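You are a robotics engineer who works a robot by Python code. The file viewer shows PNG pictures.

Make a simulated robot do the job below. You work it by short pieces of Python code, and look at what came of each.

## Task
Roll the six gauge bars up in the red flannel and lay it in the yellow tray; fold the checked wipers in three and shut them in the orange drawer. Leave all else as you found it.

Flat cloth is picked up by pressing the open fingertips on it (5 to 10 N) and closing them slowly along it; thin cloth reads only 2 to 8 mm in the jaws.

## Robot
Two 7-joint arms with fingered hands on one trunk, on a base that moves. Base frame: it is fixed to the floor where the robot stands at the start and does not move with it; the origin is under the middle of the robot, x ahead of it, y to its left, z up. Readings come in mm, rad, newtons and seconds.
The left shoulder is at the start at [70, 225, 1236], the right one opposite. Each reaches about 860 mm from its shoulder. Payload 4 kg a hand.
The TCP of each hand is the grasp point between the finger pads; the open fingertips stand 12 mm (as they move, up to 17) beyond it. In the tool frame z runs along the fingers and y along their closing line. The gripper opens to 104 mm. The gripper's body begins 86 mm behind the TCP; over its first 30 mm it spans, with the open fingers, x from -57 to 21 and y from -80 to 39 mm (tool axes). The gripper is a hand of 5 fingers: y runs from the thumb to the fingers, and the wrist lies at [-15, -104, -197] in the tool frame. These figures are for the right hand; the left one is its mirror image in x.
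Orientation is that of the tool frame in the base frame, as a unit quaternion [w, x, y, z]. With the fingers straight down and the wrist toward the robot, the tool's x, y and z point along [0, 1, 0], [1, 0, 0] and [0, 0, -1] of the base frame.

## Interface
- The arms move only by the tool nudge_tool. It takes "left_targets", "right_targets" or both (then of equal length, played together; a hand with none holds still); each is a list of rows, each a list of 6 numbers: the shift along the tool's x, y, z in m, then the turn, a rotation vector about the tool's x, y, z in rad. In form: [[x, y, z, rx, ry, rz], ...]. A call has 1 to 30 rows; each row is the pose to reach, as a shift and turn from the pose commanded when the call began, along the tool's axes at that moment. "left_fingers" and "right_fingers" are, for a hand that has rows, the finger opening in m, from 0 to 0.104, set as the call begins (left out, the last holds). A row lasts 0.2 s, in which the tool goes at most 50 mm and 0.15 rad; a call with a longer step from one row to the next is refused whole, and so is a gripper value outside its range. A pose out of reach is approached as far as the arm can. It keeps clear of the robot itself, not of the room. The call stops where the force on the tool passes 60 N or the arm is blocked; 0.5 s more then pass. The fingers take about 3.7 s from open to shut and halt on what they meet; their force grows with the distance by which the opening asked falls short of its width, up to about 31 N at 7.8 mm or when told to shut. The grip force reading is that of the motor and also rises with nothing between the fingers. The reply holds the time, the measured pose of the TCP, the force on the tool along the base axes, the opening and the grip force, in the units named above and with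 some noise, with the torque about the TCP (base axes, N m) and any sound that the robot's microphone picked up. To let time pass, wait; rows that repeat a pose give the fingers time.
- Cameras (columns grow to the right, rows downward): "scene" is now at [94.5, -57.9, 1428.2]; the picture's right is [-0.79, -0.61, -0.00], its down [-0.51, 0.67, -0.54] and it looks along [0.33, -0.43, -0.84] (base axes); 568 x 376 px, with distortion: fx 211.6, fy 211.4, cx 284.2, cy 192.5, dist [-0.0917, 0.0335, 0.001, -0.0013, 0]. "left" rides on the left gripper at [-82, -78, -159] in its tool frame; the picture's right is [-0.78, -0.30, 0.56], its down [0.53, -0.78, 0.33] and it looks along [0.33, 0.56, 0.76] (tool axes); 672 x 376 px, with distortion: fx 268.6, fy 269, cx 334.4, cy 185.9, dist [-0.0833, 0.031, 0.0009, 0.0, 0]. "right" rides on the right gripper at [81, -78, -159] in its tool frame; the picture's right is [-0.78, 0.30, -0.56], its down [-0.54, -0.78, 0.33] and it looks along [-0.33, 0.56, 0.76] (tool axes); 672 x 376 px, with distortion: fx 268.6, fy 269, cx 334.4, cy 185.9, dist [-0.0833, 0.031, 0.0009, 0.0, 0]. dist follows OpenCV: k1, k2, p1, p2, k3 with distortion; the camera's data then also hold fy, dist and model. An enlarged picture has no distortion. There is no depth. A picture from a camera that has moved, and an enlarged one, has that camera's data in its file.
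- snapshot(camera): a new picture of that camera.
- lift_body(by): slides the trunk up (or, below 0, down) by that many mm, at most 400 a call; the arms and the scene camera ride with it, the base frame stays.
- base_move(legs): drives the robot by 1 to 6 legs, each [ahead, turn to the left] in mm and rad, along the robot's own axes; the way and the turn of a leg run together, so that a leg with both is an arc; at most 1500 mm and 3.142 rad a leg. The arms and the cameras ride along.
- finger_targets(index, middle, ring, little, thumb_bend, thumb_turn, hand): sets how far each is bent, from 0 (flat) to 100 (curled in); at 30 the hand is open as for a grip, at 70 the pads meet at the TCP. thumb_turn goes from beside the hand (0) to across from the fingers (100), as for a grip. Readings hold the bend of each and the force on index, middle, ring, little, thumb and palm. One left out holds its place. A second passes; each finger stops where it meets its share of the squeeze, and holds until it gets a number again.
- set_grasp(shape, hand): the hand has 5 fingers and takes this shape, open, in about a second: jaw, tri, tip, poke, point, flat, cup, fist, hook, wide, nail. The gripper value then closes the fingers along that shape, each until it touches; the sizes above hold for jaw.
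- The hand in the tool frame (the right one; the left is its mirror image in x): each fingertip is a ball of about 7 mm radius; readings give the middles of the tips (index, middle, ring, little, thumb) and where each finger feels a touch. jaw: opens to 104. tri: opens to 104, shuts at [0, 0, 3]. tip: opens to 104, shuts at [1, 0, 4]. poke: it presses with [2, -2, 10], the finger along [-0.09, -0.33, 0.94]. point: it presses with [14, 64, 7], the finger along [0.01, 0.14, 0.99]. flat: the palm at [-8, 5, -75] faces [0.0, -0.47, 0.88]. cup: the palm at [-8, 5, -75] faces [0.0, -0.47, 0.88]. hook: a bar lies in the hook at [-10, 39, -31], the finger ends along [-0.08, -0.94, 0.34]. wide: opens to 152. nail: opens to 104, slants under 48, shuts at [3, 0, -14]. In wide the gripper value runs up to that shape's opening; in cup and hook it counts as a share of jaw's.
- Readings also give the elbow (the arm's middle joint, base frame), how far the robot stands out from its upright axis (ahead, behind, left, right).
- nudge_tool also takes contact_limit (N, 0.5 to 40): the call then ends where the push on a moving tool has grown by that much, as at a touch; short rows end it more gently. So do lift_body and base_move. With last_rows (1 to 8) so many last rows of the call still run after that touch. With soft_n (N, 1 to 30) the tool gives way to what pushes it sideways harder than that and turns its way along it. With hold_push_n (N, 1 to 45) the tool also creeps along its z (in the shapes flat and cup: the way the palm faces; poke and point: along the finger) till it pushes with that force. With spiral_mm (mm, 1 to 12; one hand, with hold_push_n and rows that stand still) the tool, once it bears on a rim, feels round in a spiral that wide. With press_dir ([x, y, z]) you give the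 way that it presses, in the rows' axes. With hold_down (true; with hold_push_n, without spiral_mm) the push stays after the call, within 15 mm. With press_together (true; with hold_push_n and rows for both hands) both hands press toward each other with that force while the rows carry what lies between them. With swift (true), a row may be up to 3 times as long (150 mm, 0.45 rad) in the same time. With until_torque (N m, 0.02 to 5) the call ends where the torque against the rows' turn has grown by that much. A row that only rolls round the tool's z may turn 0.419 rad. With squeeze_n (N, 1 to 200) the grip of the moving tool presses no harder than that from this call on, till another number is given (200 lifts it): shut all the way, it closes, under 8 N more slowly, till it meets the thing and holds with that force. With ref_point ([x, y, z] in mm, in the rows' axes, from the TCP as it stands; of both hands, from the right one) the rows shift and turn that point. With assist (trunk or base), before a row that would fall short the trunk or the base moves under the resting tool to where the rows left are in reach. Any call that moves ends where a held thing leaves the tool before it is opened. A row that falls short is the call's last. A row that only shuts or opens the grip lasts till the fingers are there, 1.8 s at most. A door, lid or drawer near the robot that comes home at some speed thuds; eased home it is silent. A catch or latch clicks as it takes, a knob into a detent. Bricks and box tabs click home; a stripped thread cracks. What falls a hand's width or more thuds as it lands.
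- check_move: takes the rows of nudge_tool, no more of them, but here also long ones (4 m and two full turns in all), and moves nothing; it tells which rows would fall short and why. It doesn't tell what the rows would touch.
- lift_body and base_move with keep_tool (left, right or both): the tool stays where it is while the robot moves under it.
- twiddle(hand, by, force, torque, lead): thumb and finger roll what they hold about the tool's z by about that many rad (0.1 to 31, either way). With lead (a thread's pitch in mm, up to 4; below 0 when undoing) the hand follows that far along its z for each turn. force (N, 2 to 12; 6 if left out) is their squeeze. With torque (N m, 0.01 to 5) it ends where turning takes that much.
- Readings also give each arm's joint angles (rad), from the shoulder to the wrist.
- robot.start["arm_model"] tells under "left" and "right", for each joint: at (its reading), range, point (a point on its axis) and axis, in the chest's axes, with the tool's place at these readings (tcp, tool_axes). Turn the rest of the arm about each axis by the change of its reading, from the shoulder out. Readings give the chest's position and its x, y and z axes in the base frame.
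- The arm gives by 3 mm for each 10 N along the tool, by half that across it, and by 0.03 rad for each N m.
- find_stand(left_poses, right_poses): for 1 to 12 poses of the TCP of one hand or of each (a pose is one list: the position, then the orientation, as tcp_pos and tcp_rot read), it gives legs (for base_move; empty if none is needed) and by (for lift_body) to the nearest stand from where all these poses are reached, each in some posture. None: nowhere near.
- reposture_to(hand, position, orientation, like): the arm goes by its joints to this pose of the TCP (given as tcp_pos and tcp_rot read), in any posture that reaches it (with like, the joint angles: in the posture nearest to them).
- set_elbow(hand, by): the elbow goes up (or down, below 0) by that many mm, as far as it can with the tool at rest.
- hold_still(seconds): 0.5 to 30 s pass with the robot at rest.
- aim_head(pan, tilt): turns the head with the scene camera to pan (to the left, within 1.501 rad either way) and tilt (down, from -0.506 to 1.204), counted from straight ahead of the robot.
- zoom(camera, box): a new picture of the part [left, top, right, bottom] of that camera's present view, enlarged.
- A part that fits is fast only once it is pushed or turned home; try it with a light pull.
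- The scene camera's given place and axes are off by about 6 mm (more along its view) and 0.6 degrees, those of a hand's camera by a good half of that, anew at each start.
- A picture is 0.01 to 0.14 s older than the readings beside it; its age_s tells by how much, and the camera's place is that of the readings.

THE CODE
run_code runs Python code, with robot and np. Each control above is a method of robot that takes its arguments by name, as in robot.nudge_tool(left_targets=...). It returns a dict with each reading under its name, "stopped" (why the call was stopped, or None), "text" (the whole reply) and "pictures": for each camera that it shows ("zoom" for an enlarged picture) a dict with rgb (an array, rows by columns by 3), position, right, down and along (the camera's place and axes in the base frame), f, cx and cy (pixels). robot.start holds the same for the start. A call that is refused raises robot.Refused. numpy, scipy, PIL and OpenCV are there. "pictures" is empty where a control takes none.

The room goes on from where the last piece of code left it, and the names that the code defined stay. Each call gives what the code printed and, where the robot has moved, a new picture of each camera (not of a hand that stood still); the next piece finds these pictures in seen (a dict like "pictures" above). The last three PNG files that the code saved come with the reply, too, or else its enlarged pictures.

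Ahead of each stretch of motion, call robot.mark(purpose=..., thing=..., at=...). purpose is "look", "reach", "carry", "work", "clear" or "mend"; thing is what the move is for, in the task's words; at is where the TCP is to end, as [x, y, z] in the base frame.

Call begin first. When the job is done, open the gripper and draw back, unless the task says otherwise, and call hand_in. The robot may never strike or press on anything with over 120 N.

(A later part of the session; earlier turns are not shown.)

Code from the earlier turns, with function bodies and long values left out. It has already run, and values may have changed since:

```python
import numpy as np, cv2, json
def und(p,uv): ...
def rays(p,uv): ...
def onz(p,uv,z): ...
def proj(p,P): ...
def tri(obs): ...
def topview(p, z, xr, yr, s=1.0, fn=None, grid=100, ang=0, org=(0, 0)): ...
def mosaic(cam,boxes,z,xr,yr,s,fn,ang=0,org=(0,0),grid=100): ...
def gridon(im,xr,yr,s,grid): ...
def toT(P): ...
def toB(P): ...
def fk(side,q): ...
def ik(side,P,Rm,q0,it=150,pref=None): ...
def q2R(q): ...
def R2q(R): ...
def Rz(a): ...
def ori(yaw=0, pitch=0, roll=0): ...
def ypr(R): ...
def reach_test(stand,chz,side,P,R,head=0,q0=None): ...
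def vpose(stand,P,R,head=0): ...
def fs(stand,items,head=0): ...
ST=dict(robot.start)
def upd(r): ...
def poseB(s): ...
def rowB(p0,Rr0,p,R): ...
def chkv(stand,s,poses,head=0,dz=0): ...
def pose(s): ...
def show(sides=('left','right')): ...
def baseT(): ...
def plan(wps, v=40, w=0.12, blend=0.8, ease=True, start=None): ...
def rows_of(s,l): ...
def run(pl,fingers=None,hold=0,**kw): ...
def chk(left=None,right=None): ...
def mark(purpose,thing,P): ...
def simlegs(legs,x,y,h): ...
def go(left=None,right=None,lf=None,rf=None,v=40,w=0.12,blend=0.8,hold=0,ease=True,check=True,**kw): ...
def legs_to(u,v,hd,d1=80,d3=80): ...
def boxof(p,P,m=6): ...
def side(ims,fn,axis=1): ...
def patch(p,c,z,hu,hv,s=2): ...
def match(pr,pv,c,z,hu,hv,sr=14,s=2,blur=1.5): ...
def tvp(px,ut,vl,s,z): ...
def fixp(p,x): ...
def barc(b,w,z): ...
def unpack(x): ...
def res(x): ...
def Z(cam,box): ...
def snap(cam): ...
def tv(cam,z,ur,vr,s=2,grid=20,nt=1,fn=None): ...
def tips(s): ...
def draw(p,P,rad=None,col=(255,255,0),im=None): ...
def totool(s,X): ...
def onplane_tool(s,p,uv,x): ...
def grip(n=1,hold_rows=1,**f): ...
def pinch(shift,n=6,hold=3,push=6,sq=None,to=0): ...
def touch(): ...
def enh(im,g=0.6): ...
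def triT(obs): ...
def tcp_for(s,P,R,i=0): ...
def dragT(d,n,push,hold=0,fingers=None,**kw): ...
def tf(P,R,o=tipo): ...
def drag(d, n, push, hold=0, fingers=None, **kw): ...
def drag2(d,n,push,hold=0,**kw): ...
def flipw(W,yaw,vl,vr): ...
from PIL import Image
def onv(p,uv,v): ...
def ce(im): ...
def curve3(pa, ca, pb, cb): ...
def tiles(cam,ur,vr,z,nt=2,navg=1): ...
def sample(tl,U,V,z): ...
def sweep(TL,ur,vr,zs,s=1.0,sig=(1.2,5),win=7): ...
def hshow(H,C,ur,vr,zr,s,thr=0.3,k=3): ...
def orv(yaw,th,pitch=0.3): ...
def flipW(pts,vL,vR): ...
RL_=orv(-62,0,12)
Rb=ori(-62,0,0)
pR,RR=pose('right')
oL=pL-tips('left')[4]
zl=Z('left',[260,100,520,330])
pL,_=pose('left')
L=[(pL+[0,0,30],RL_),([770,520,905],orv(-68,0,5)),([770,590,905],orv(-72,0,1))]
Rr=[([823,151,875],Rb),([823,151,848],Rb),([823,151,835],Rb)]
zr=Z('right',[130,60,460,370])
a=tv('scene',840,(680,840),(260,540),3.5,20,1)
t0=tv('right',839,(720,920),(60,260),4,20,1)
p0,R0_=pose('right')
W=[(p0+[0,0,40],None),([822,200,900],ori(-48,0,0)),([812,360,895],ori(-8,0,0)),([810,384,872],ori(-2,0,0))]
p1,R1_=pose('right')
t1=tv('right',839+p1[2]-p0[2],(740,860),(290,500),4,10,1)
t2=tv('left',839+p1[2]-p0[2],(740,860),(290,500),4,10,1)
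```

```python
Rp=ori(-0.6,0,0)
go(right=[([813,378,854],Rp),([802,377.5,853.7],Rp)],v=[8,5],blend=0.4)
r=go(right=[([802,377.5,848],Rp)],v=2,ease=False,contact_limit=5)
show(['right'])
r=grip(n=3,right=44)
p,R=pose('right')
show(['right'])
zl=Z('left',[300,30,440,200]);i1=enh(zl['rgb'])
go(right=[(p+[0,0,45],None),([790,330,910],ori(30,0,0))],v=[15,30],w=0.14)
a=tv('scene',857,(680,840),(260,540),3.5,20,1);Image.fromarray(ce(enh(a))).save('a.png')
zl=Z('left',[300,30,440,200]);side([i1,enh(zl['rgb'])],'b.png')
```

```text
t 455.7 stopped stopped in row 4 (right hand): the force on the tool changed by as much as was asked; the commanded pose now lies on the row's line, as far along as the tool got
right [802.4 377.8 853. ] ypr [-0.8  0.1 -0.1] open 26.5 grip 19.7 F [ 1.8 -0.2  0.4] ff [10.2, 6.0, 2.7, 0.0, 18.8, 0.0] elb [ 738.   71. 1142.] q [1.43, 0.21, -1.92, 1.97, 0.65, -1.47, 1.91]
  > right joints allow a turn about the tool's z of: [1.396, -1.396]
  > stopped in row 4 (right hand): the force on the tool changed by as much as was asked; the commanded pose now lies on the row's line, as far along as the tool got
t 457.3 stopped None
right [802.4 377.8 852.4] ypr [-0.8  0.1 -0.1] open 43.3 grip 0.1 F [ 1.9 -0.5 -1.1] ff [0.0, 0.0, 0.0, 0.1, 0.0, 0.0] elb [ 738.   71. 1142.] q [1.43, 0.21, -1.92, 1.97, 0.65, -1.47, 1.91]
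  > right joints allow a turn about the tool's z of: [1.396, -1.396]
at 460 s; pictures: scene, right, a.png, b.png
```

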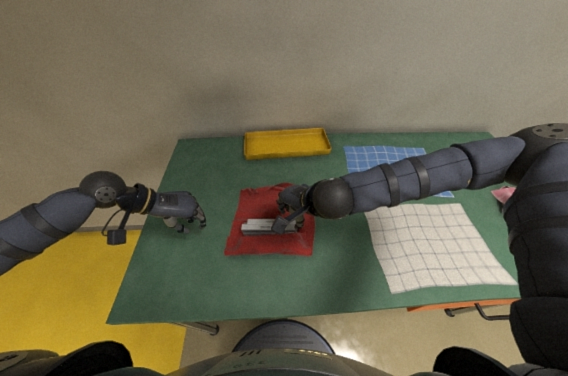

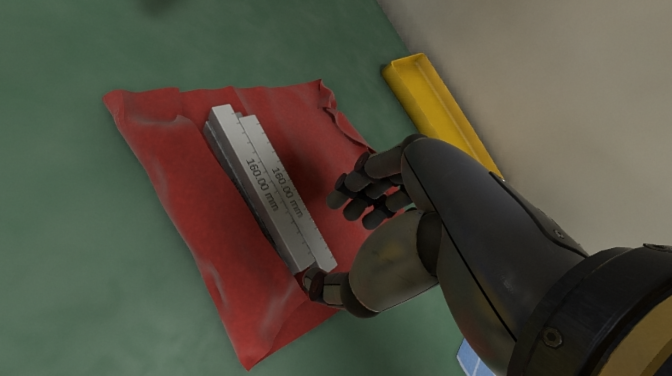

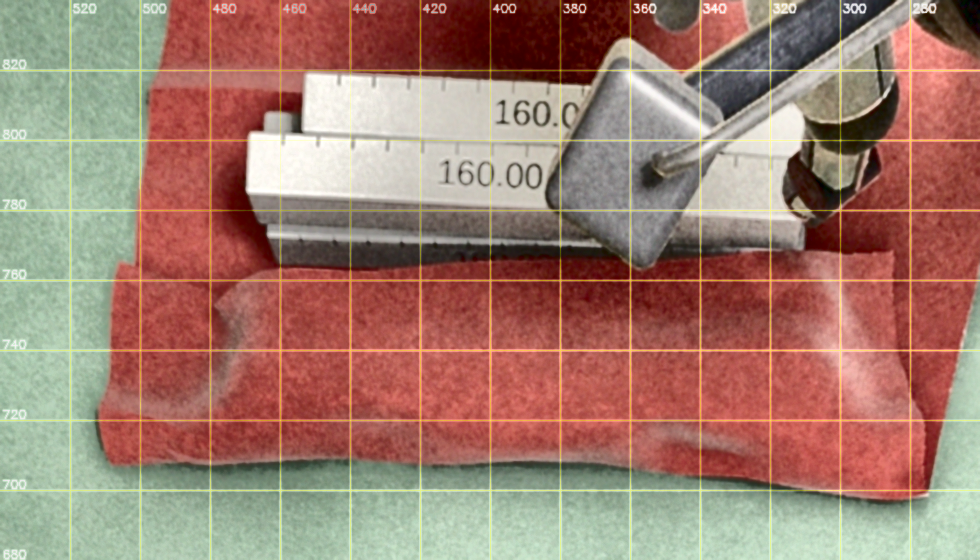

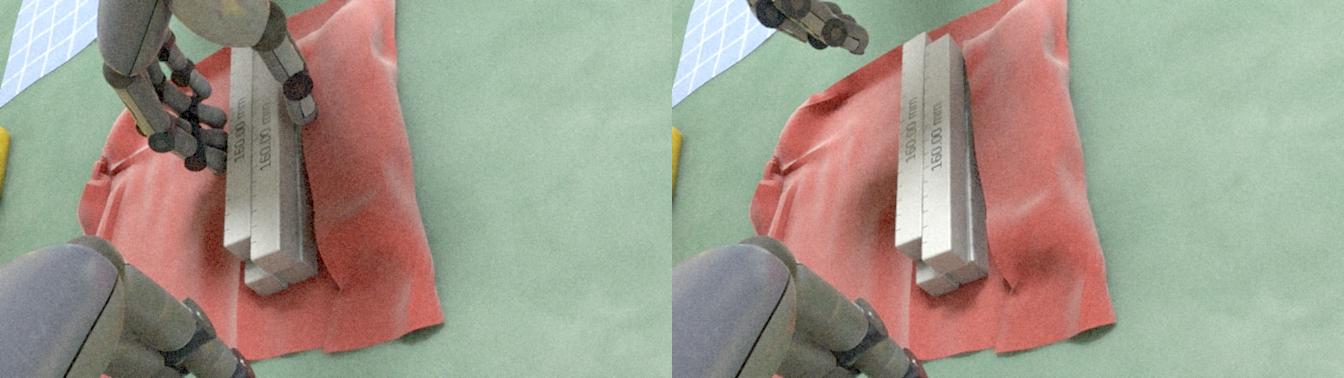

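```python
mark('work','red flannel, inner flap over the bars',[797,445,869])
upd(robot.set_grasp(shape='tip',hand='right'))
RL_,RR_=orv(-86,-8,1.3),orv(86,-8,1.3)
L=[([762,520,900],orv(-80,-4,1.3)),([759,450,878],RL_),([759,448,862],RL_)]
Rr=[([775,322,905],orv(62,-4,1)),([762,326,880],RR_),([762,328,862],RR_)]
chk(L,Rr)
go(left=L,right=Rr,lf=28,rf=28,v=[12,14,8],w=0.09)
show();print(tips('left')[[0,4]].round(1),tips('right')[[0,4]].round(1))
zl=Z('left',[270,140,460,330]);zr=Z('right',[210,150,400,340])
tl=tips('left');tr=tips('right');tl[:,2]=841;tr[:,2]=841
side([draw(zl,tl[[0,4]],None,(0,0,255),enh(zl['rgb'])),draw(zr,tr[[0,4]],None,(0,0,255),enh(zr['rgb']))],'a.png')
```

```text
chk: every row is in reach
t 463.9 stopped None
left [759.6 448.3 862.1] ypr [-86.3   1.9   8. ] open 27.7 grip 0.1 F [1.3 0.1 0.8] ff [0.0, 0.1, 0.0, 0.0, 0.1, 0.0] elb [575. 814. 995.] q [0.48, 0.83, -0.79, 2.18, 1.14, -1.14, -0.52]
right [761.9 328.5 861.5] ypr [86.4  2.1 -7.6] open 26.1 grip 0.0 F [0.7 0.1 0.7] ff [0.1, 0.0, 0.1, 0.1, 0.0, 0.0] elb [ 704.  -15. 1257.] q [1.82, 0.48, -2.37, 2.06, 0.97, -0.2, 0.37]
  > left joints allow a turn about the tool's z of: [4.014, -2.443]
  > right joints allow a turn about the tool's z of: [2.618, 0.0]
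[[761.  426.6 858.7]
 [758.2 470.6 858. ]] [[763.1 349.6 858.6]
 [760.5 306.8 857.2]]
at 464 s; pictures: scene, right, left, a.png
```

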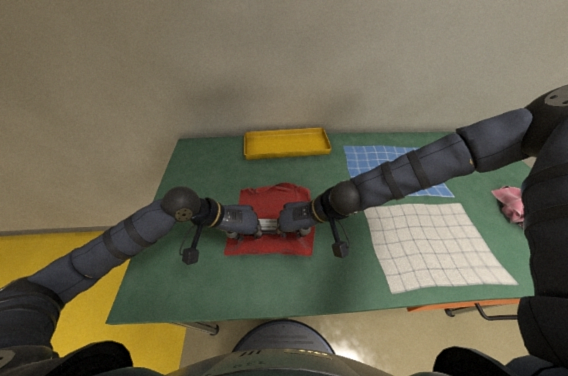

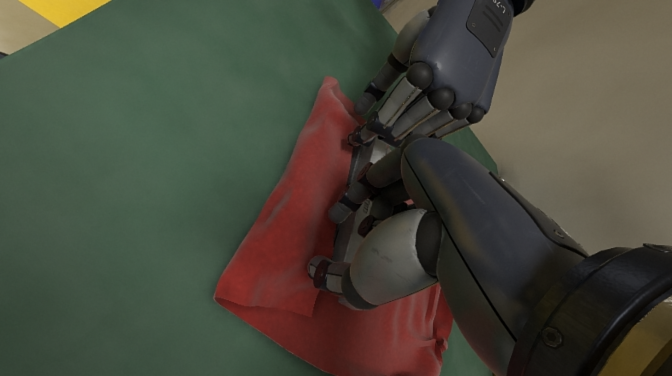

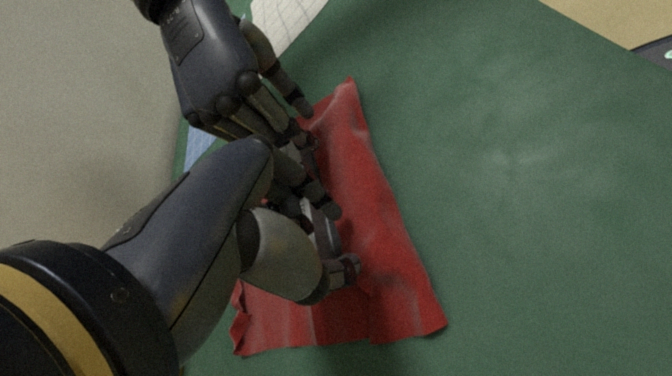

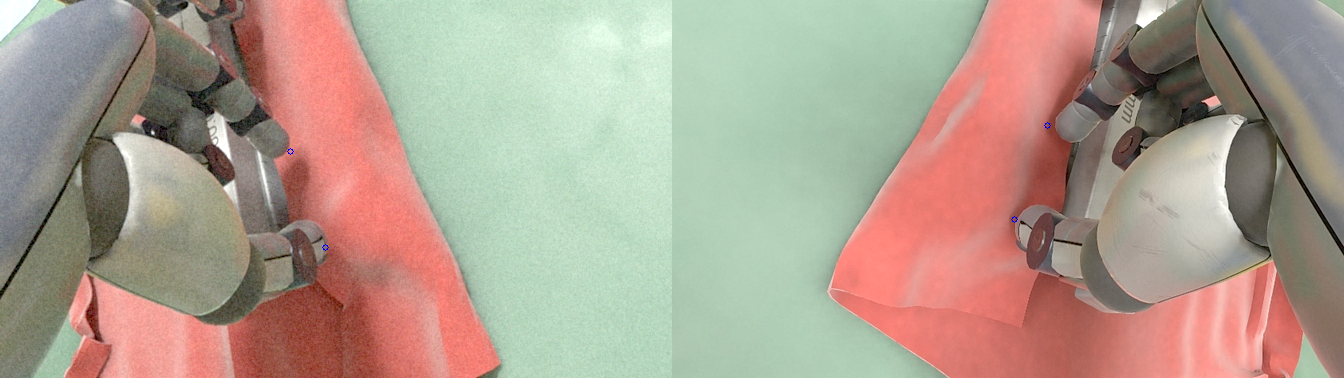

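```python
go(left=[([759,445,854],None)],right=[([762,335,854],None)],v=8)
r=grip(n=3,left=28,right=28,hold_push_n=5)
show()
r=pinch({'left':6,'right':6},n=5,hold=3,push=5,sq=12)
show()
pL,RL=pose('left');pR,RR=pose('right')
go(left=[(pL+[0,0,10],None),(pL+[3,0,26],None)],right=[(pR+[0,0,10],None),(pR+[3,0,26],None)],v=[7,10])
show()
zl=Z('left',[270,100,480,350]);zr=Z('right',[190,100,420,350])
side([enh(zl['rgb']),enh(zr['rgb'])],'a.png')
```

```text
t 465.9 stopped None
left [758.3 445.2 851.2] ypr [-86.3   1.9   8. ] open 28.1 grip 0.1 F [0.7 1.2 2.4] ff [0.0, 0.1, 0.0, 0.0, 0.0, 0.0] elb [573. 811. 991.] q [0.47, 0.81, -0.81, 2.17, 1.11, -1.13, -0.53]
right [762.  335.2 851.3] ypr [86.3  2.  -7.6] open 26.5 grip 0.0 F [-1.  -0.9  5. ] ff [0.0, 0.1, 0.0, 0.0, 1.8, 0.0] elb [ 709.  -13. 1242.] q [1.77, 0.47, -2.34, 2.04, 0.94, -0.23, 0.38]
  > left joints allow a turn about the tool's z of: [4.014, -2.443]
  > right joints allow a turn about the tool's z of: [1.92, -0.175]
t 468.1 stopped None
left [759.7 439.3 850.7] ypr [-86.3   1.7   8. ] open 4.7 grip 5.3 F [0.8 1.2 2.8] ff [0.0, 0.1, 0.0, 0.0, 3.5, 0.0] elb [577. 806. 987.] q [0.48, 0.79, -0.82, 2.16, 1.1, -1.13, -0.52]
right [762.5 340.6 849.1] ypr [86.4  2.1 -7.6] open 0.0 grip 12.1 F [-0.2 -1.   1.1] ff [0.0, 0.0, 0.0, 0.0, 0.0, 0.0] elb [ 711.  -10. 1238.] q [1.75, 0.46, -2.32, 2.03, 0.94, -0.24, 0.39]
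  > left joints allow a turn about the tool's z of: [4.014, -2.443]
  > right joints allow a turn about the tool's z of: [1.92, -0.175]
t 469.2 stopped stopped in row 3 (left hand): the held thing left the tool; the commanded pose is now the measured one
left [759.2 438.3 863.4] ypr [-86.3   1.8   7.9] open 0.0 grip 0.1 F [ 1.3 -0.2 -1. ] ff [0.1, 0.0, 0.0, 0.0, 0.0, 0.0] elb [581. 806. 990.] q [0.5, 0.79, -0.81, 2.18, 1.12, -1.16, -0.49]
right [763.6 340.3 861.9] ypr [86.4  2.1 -7.7] open 0.0 grip 13.0 F [ 0.5 -0.7 -1.2] ff [0.0, 0.0, 0.0, 0.1, 0.1, 0.0] elb [ 709.   -9. 1252.] q [1.8, 0.45, -2.34, 2.05, 0.97, -0.23, 0.39]
  > left joints allow a turn about the tool's z of: [4.014, -2.269]
  > right joints allow a turn about the tool's z of: [2.618, -0.175]
  > stopped in row 3 (left hand): the held thing left the tool; the commanded pose is now the measured one
at 469 s; pictures: scene, right, left, a.png
```

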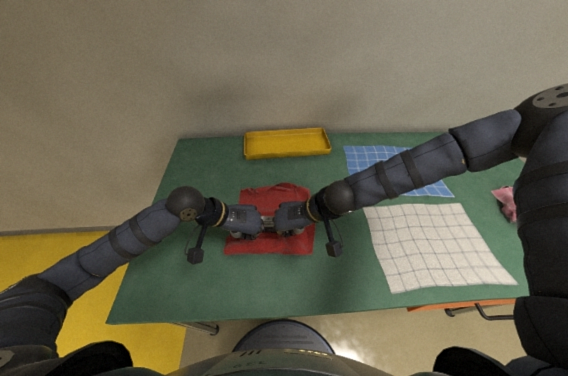

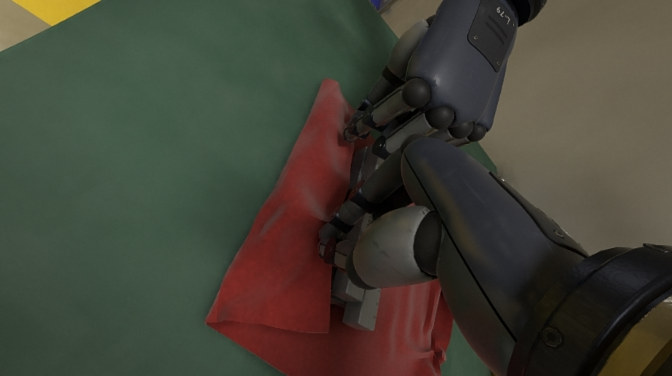

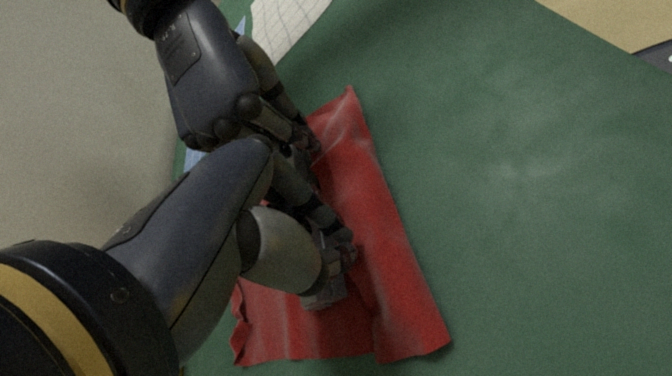

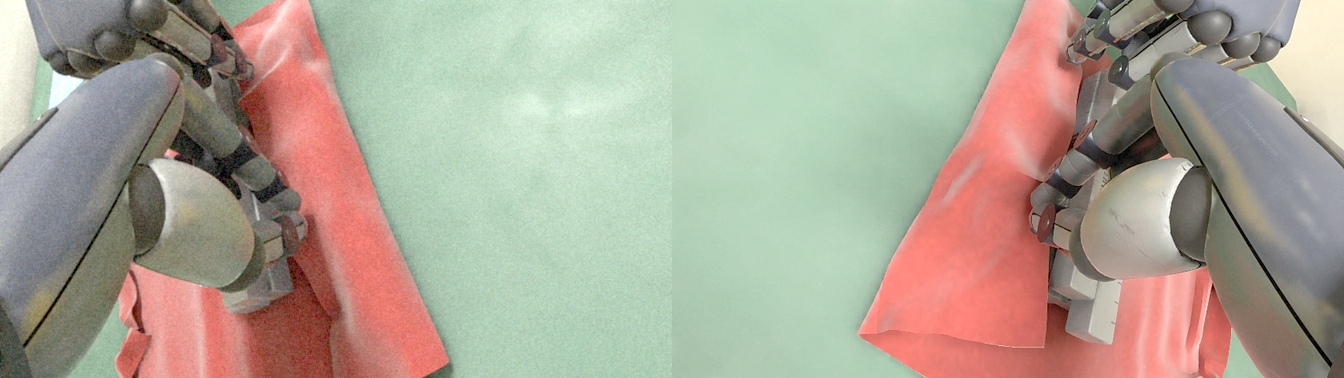

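```python
go(left=[([755,443,864],None),([751,445,860],None),([751,445,854],None)],lf=30,v=[2,2,5],ease=False)
r=grip(n=4,left=30,hold_push_n=5)
show(['left']);zl=Z('left',[290,160,420,300]);i1=enh(zl['rgb'])
r=pinch({'left':5},n=5,hold=4,push=5,sq=12)
show(['left']);zl=Z('left',[290,160,420,300]);i2=enh(zl['rgb'])
pL,RL=pose('left')
go(left=[(pL+[0,0,8],None),(pL+[4,0,16],None)],v=[6,8])
show()
zl=Z('left',[290,160,420,300]);side([i1,i2,enh(zl['rgb'])],'a.png')
```

```text
t 472.4 stopped None
left [751.7 445.  851.2] ypr [-86.3   1.7   8. ] open 31.6 grip 0.0 F [ 1.  -0.2  4.1] ff [0.0, 0.1, 0.0, 0.1, 3.8, 0.1] elb [570. 814. 991.] q [0.46, 0.82, -0.81, 2.19, 1.1, -1.12, -0.51]
  > left joints allow a turn about the tool's z of: [4.014, -2.443]
t 474.7 stopped None
left [751.2 439.2 852.1] ypr [-86.3   1.9   8. ] open 0.0 grip 11.6 F [ 1.5 -0.3  3.5] ff [0.0, 0.0, 0.0, 0.0, 3.7, 0.0] elb [572. 809. 988.] q [0.46, 0.81, -0.82, 2.19, 1.09, -1.13, -0.5]
  > left joints allow a turn about the tool's z of: [4.014, -2.443]
t 476.3 stopped None
left [755.5 439.9 865.6] ypr [-86.3   1.8   7.9] open 0.0 grip 5.3 F [ 0.8  0.7 -0.2] ff [0.0, 0.0, 0.0, 0.0, 0.0, 0.1] elb [579. 809. 992.] q [0.49, 0.81, -0.8, 2.2, 1.12, -1.16, -0.48]
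right [763.4 340.5 861.7] ypr [86.4  2.1 -7.6] open 0.0 grip 3.2 F [ 0.2 -0.9 -1. ] ff [0.0, 0.1, 0.0, 0.0, 0.1, 0.0] elb [ 710.   -7. 1252.] q [1.8, 0.45, -2.34, 2.05, 0.97, -0.23, 0.39]
  > left joints allow a turn about the tool's z of: [4.014, -2.269]
at 476 s; pictures: scene
```

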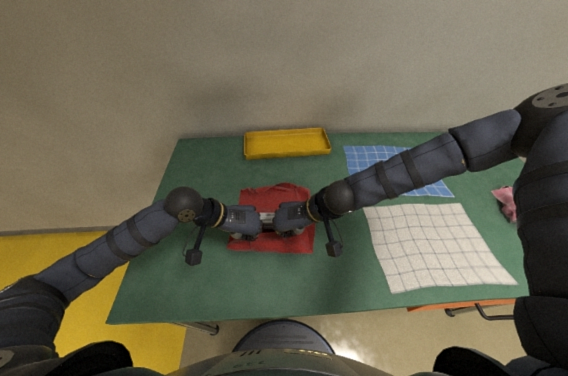

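```python
side([i1,i2],'a.png')
zl=Z('left',[270,100,480,370]);zr=Z('right',[190,100,420,370])
side([ce(enh(zl['rgb'])),ce(enh(zr['rgb']))],'b.png')
print(ST['left_fingertips'],ST['right_fingertips'])
```

```text
[[-2.8, 2.9, 4.5], [8.2, -3.1, -57.4], [25.5, -4.2, -65.2], [37.1, -5.7, -70.2], [0.3, -9.7, 4.4]] [[2.1, 4.1, 3.9], [-9.3, -2.7, -53.1], [-25.4, -6.0, -60.7], [-36.4, -6.7, -66.9], [-1.4, -6.6, 2.3]]
at 477 s; pictures: a.png, b.png
```

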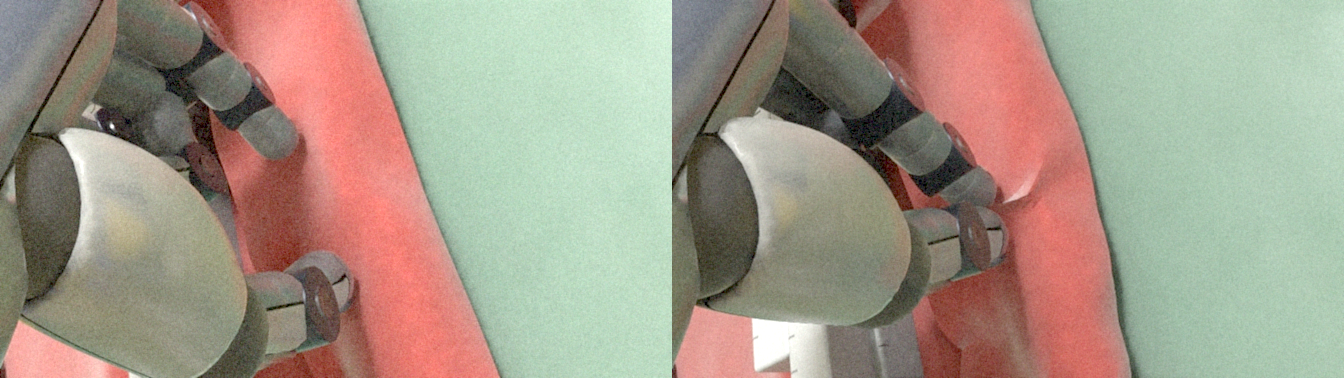

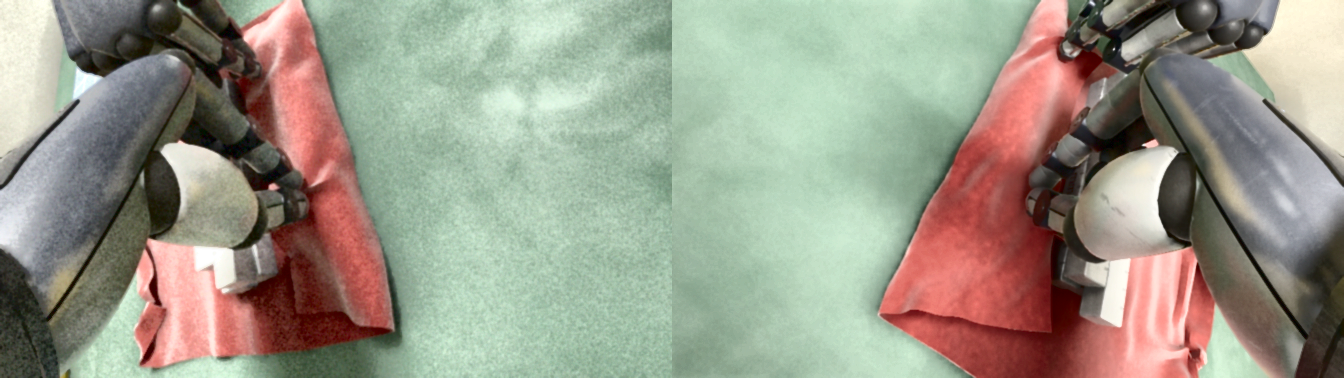

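```python
zs=Z('scene',[280,205,330,265]);Image.fromarray(cv2.resize(ce(enh(zs['rgb'])),None,fx=1.5,fy=1.5)).save('a.png')
zl2=Z('left',[290,70,390,170]);Image.fromarray(cv2.resize(ce(enh(zl2['rgb'])),None,fx=1.5,fy=1.5)).save('b.png')
for z in(830,835,840,845): print(z,np.array([toT(x) for x in onz(zr,np.array([[1052-672,333],[970-672,322],[900-672,312]],float),z)]).round().tolist())
show()
```

```text
830 [[816.0, 277.0, 830.0], [762.0, 270.0, 830.0], [727.0, 265.0, 830.0]]
835 [[811.0, 277.0, 835.0], [759.0, 270.0, 835.0], [725.0, 265.0, 835.0]]
840 [[807.0, 276.0, 840.0], [756.0, 269.0, 840.0], [723.0, 265.0, 840.0]]
845 [[802.0, 276.0, 845.0], [753.0, 269.0, 845.0], [721.0, 265.0, 845.0]]
t 476.3 stopped None
left [755.5 439.9 865.6] ypr [-86.3   1.8   7.9] open 0.0 grip 5.3 F [ 0.8  0.7 -0.2] ff [0.0, 0.0, 0.0, 0.0, 0.0, 0.1] elb [579. 809. 992.] q [0.49, 0.81, -0.8, 2.2, 1.12, -1.16, -0.48]
right [763.4 340.5 861.7] ypr [86.4  2.1 -7.6] open 0.0 grip 3.2 F [ 0.2 -0.9 -1. ] ff [0.0, 0.1, 0.0, 0.0, 0.1, 0.0] elb [ 710.   -7. 1252.] q [1.8, 0.45, -2.34, 2.05, 0.97, -0.23, 0.39]
  > left joints allow a turn about the tool's z of: [4.014, -2.269]
at 477 s; pictures: a.png, b.png
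```

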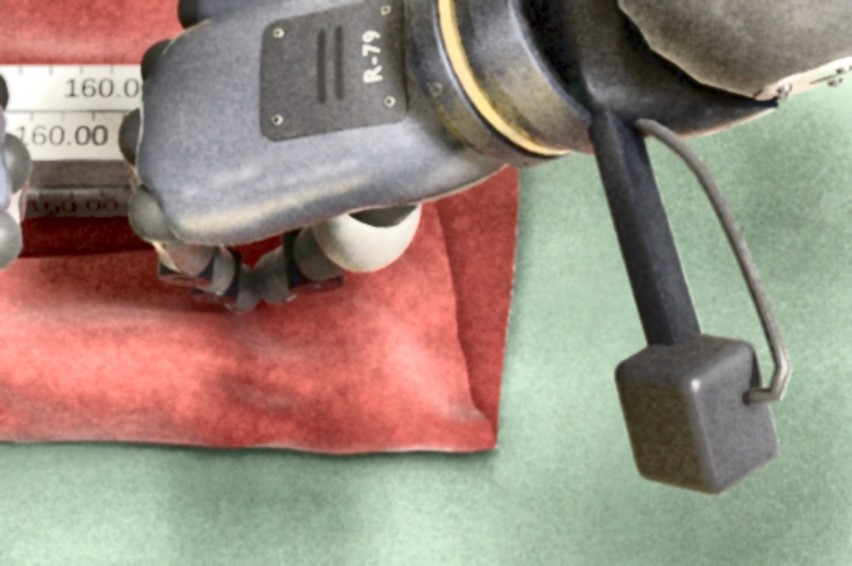

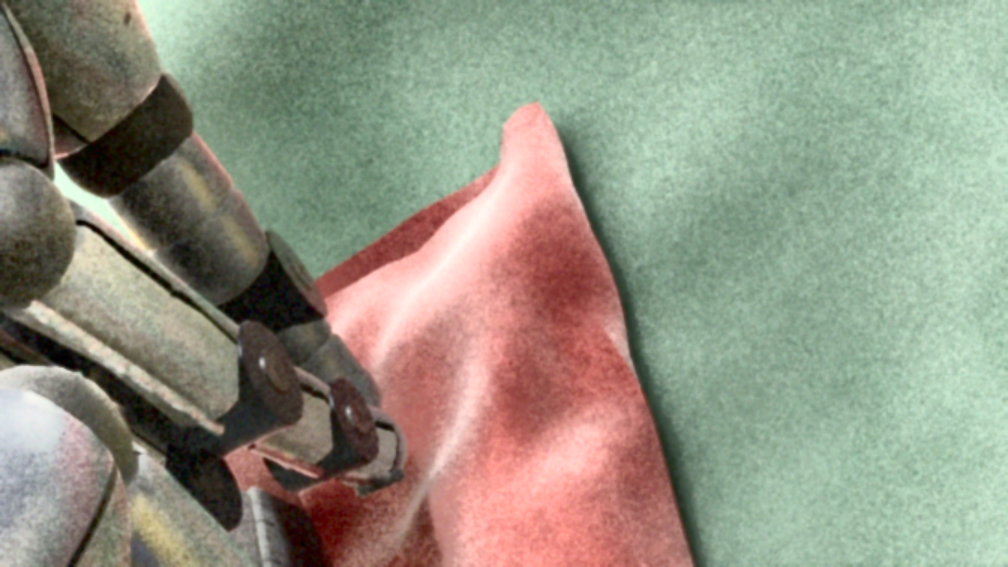

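```python
a=tv('right',838,(690,840),(230,400),4,10,1);b=tv('scene',838,(690,840),(230,400),4,10,1);side([enh(a),enh(b)],'a.png')
print(toT(snap('right')['position']),toT(snap('scene')['position']))
```

```text
[ 655.67  260.44 1004.21] [ 486.85  360.84 1399.68]
at 477 s; pictures: a.png
```

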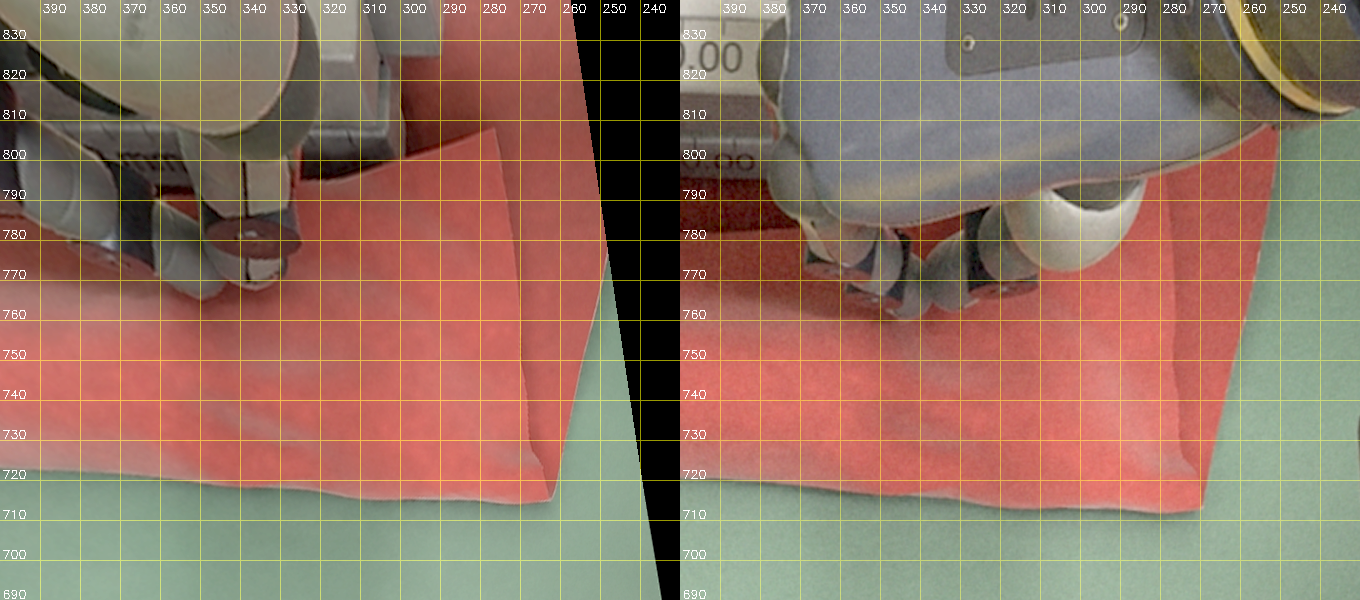

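```python
a=tv('left',840,(690,870),(390,550),4,10,1)
import time;time.sleep(2.0)
b=tv('left',840,(690,870),(390,550),4,10,1);side([ce(enh(a)),ce(enh(b))],'a.png')
b=tv('scene',857,(690,870),(260,540),3.5,10,1);Image.fromarray(ce(enh(b))).save('b.png')
r=robot.snapshot(camera='left');print({k:r[k] for k in r if k in('time','left_grasp_force','right_grasp_force')})
```

```text
{}
at 477 s; pictures: a.png, b.png
```

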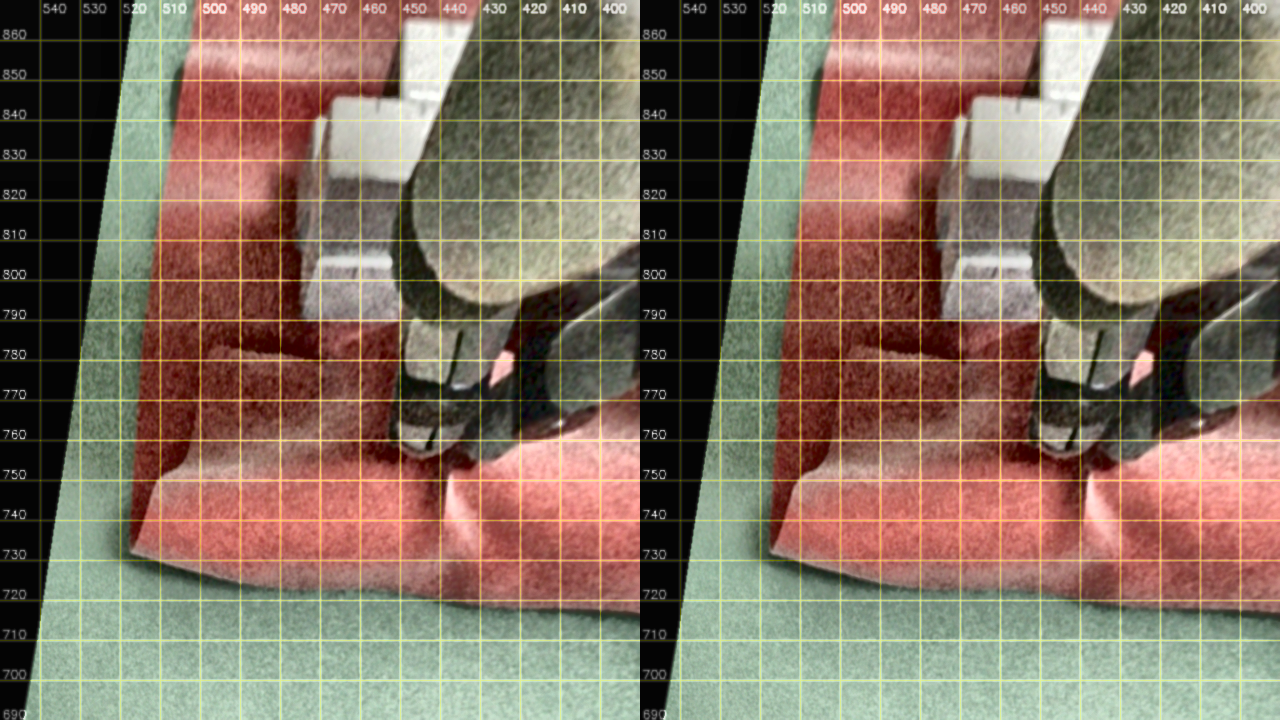

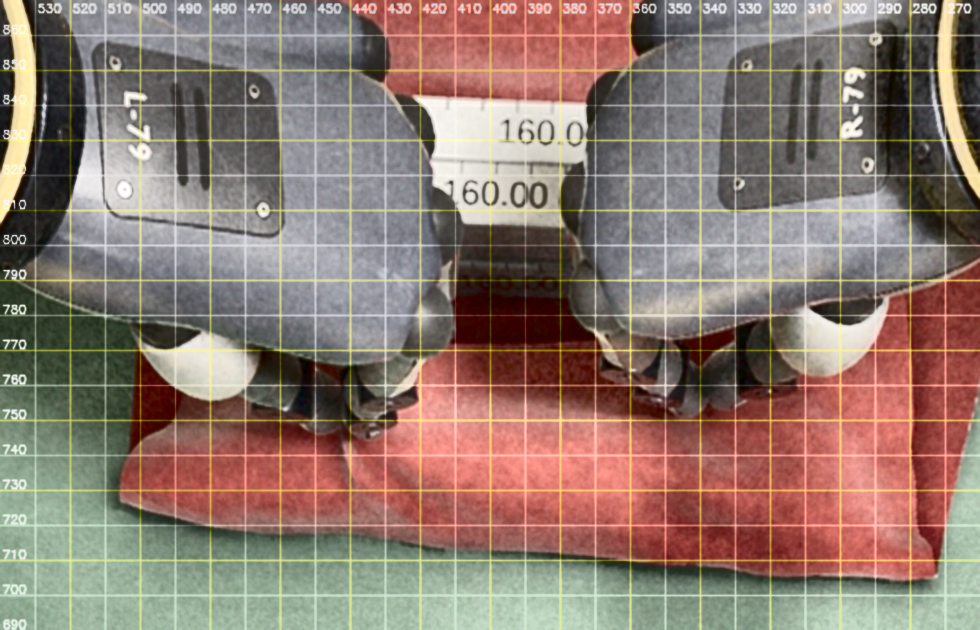

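```python
RR_=orv(86,-5,28)
Pm=np.array([777,281,842.5])-RR_@np.array([0,0,3.5])
p,R=pose('right')
W=[(p+[0,-10,14],orv(86,-6,8)),(Pm+[0,-8,26],orv(86,-5,22)),(Pm+[0,-8,2],RR_),(Pm,RR_)]
chk(None,W)
go(right=W,rf=32,v=[10,14,10,6],w=0.1)
show();print(tips('right')[[0,4]].round(1))
zr=Z('right',[230,150,400,330]);i1=enh(zr['rgb'])
r=upd(robot.nudge_tool(right_targets=[[0,0.011*min(1,(i+1)/5),0,0,0,0] for i in range(8)],right_fingers=0,squeeze_n=12))
show();print(tips('right')[[0,4]].round(1))
zr=Z('right',[230,150,400,330]);side([i1,enh(zr['rgb'])],'a.png')
```

```text
chk: every row is in reach
t 479.8 stopped None
left [755.5 439.9 866.1] ypr [-86.3   1.9   8. ] open 0.0 grip 5.7 F [ 1.3  0.  -0.5] ff [0.1, 0.0, 0.0, 0.0, 0.0, 0.1] elb [580. 809. 992.] q [0.5, 0.81, -0.8, 2.2, 1.12, -1.16, -0.48]
right [776.8 279.  845.8] ypr [88.5 28.1 -5.6] open 32.0 grip 0.0 F [-0.6 -0.3  0.2] ff [0.0, 0.0, 0.0, 0.1, 0.0, 0.1] elb [ 652.  -95. 1189.] q [1.6, 0.78, -2.39, 1.85, 0.51, 0.44, 0.53]
  > right joints allow a turn about the tool's z of: [0.524, -4.189]
[[778.1 301.9 854. ]
 [776.6 259.4 831.9]]
t 482.0 stopped None
left [755.7 440.  865.9] ypr [-86.3   1.8   7.9] open 0.0 grip 5.8 F [ 1.  -1.  -0.8] ff [0.0, 0.1, 0.1, 0.0, 0.0, 0.0] elb [580. 809. 991.] q [0.5, 0.81, -0.8, 2.2, 1.12, -1.16, -0.48]
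right [777.2 288.6 851.2] ypr [88.5 28.1 -5.6] open 0.0 grip 12.6 F [-0.3 -1.   1.3] ff [0.0, 0.1, 0.0, 0.0, 0.0, 0.1] elb [ 652.  -96. 1184.] q [1.59, 0.78, -2.34, 1.87, 0.45, 0.4, 0.59]
  > right joints allow a turn about the tool's z of: [2.618, -4.189]
[[777.  296.4 848.9]
 [778.3 285.7 846.6]]
at 482 s; pictures: scene, right, a.png
```

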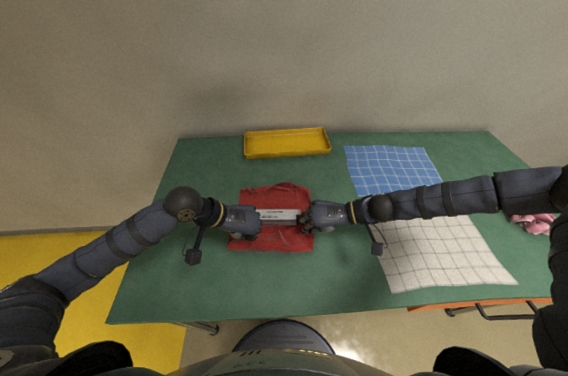

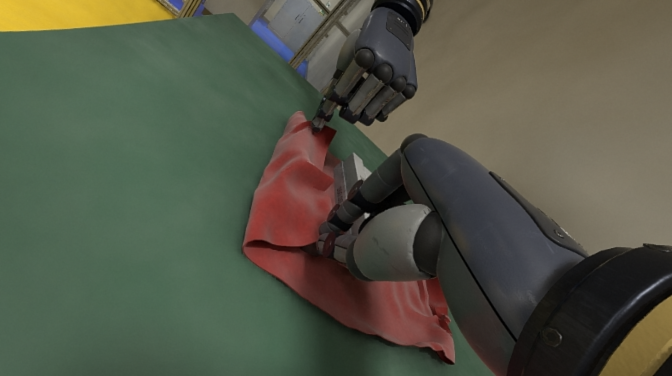

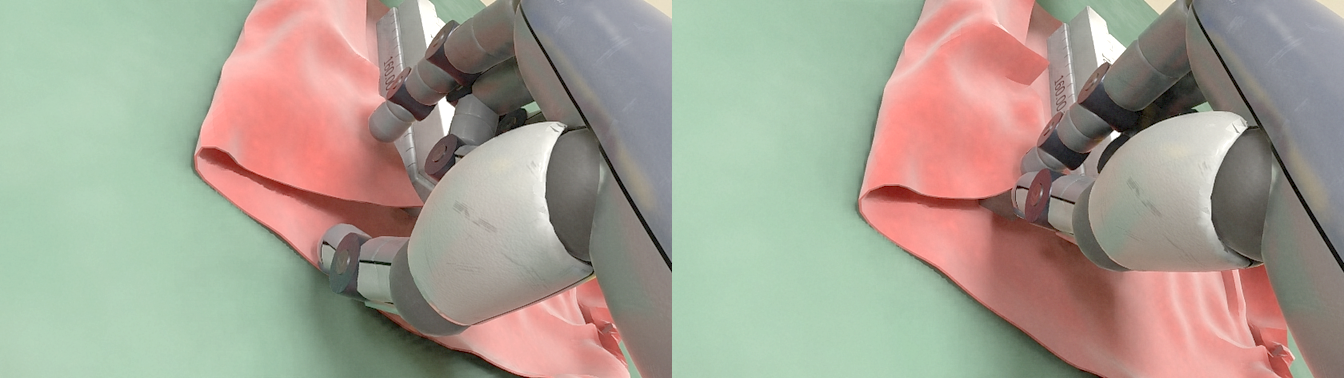

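```python
L=[([768,441,882],None),([798,443,882],None),([812,445,873],None)]
Rr=[([785,292,882],orv(86,-3,22)),([825,293,884],orv(86,0,18)),([848,293,872],orv(86,0,18))]
chk(L,Rr)
go(left=L,right=Rr,v=10)
show()
pl=snap('left');pr=snap('right')
zl=Z('left',[230,60,520,376]);zr=Z('right',[150,60,440,376])
side([ce(enh(zl['rgb'])),ce(enh(zr['rgb']))],'b.png')
b=tv('scene',850,(690,890),(240,540),3.2,20,1);Image.fromarray(ce(enh(b))).save('a.png')
```

```text
chk: every row is in reach
t 487.0 stopped None
left [812.3 444.5 873.4] ypr [-86.3   1.8   7.9] open 0.0 grip 5.5 F [ 0.8  0.1 -1.8] ff [0.0, 0.0, 0.0, 0.0, 0.0, 0.1] elb [607. 793. 997.] q [0.6, 0.75, -0.79, 2.02, 1.22, -1.19, -0.6]
right [847.6 293.3 871.6] ypr [86.5 18.2 -0.3] open 0.0 grip 2.5 F [ 0.4 -0.5 -0.5] ff [0.0, 0.1, 0.1, 0.0, 0.0, 0.0] elb [ 696.  -38. 1234.] q [1.76, 0.55, -2.41, 1.64, 0.24, 0.48, 1.1]
  > left joints allow a turn about the tool's z of: [3.142, -2.443]
  > right joints allow a turn about the tool's z of: [3.316, -4.887]
at 487 s; pictures: scene, right, left, b.png, a.png
```

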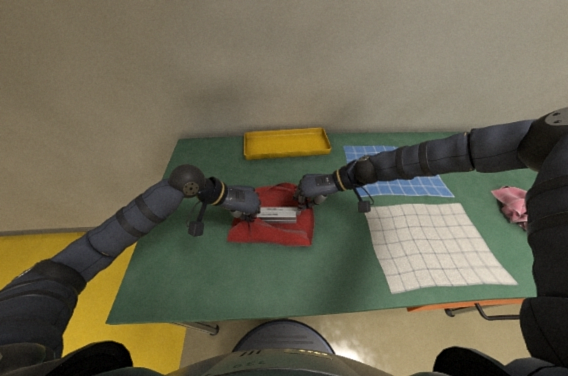

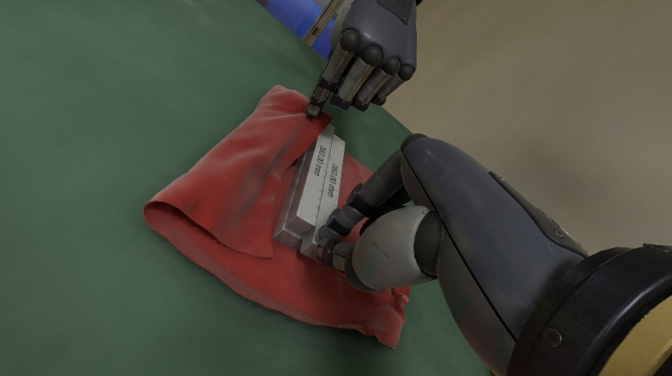

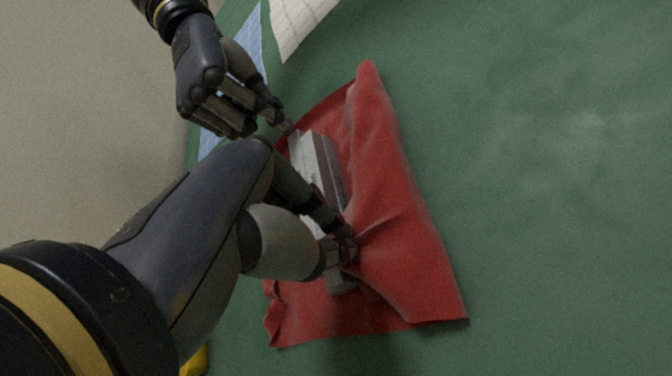

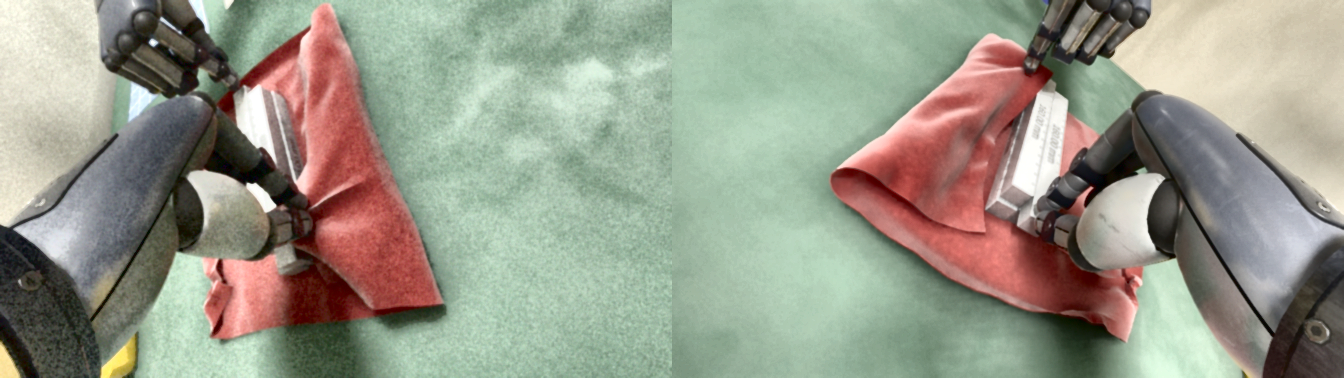

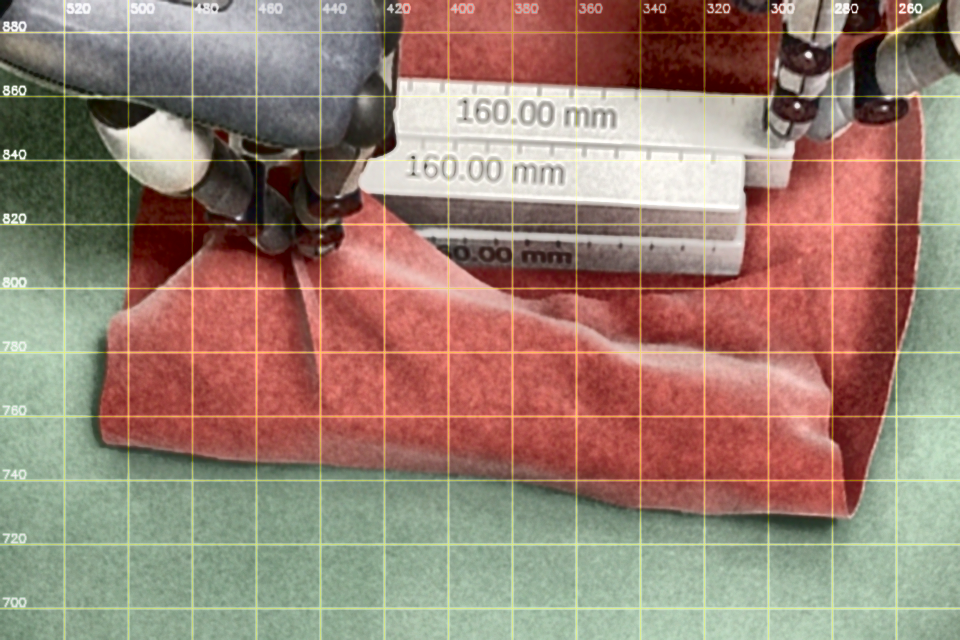

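```python
mark('mend','gauge bars, stack back against the near pair',[826,380,842])
Rq=orv(80,12,2)
L=[([795,443,890],orv(-86,-14,1.3)),([765,440,900],orv(-86,-22,1.3)),([758,438,900],orv(-86,-22,1.3))]
Rr=[([868,310,885],orv(84,5,10)),([885,375,875],Rq),([882,380,841.5],Rq)]
chk(L,Rr+[([826,380,841.5],Rq)])
go(left=L,right=Rr,v=22,w=0.14)
s1=Z('scene',[225,190,330,265]);r1=snap('right')
go(right=[([838,380,841.5],Rq)],v=12)
show()
b=tv('scene',850,(690,890),(240,540),3.2,20,1);Image.fromarray(ce(enh(b))).save('a.png')
zl=Z('left',[230,60,520,376]);zr=Z('right',[150,60,440,376])
side([ce(enh(zl['rgb'])),ce(enh(zr['rgb']))],'b.png')
```

```text
Traceback (most recent call last):
  File "code186", line 5, in <module>
    chk(L,Rr+[([826,380,841.5],Rq)])
    ~~~^^^^^^^^^^^^^^^^^^^^^^^^^^^^^
  File "code12", line 60, in chk
    t=robot.check_move(**a)['text'];print('chk:',' | '.join(x for x in t.split('\n') if 'fingertips at' not in x))
      ~~~~~~~~~~~~~~~~^^^^^
Refused: give rows for one hand, or as many for the one as for the other
at 487 s; pictures: none, as the robot has not moved
```

```python
chk(L+[(None,None)],Rr+[([826,380,841.5],Rq)])
go(left=L,right=Rr,v=22,w=0.14)
go(right=[([838,380,841.5],Rq)],v=12)
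show()
b=tv('scene',850,(690,890),(240,540),3.2,20,1);Image.fromarray(ce(enh(b))).save('a.png')
zl=Z('left',[230,60,520,376]);zr=Z('right',[150,60,440,376])
side([ce(enh(zl['rgb'])),ce(enh(zr['rgb']))],'b.png')
```

```text
chk: every row is in reach
t 491.2 stopped None
left [758.1 439.  899.2] ypr [-86.7   2.9  21.8] open 0.0 grip 5.6 F [ 1.2  0.8 -0.3] ff [0.0, 0.0, 0.1, 0.0, 0.1, 0.0] elb [566. 820. 997.] q [0.45, 0.85, -0.78, 2.37, 0.88, -1.11, -0.44]
right [838.3 379.8 841.5] ypr [79.6 -0.2 11.9] open 0.0 grip 2.8 F [ 2.4 -0.3 -0.4] ff [0.0, 0.0, 0.1, 0.0, 0.1, 0.0] elb [ 740.   68. 1229.] q [1.72, 0.2, -2.34, 1.47, -0.37, 0.46, 2.11]
  > right joints allow a turn about the tool's z of: [0.349, -1.745]
at 491 s; pictures: scene, right, left, a.png, b.png
```

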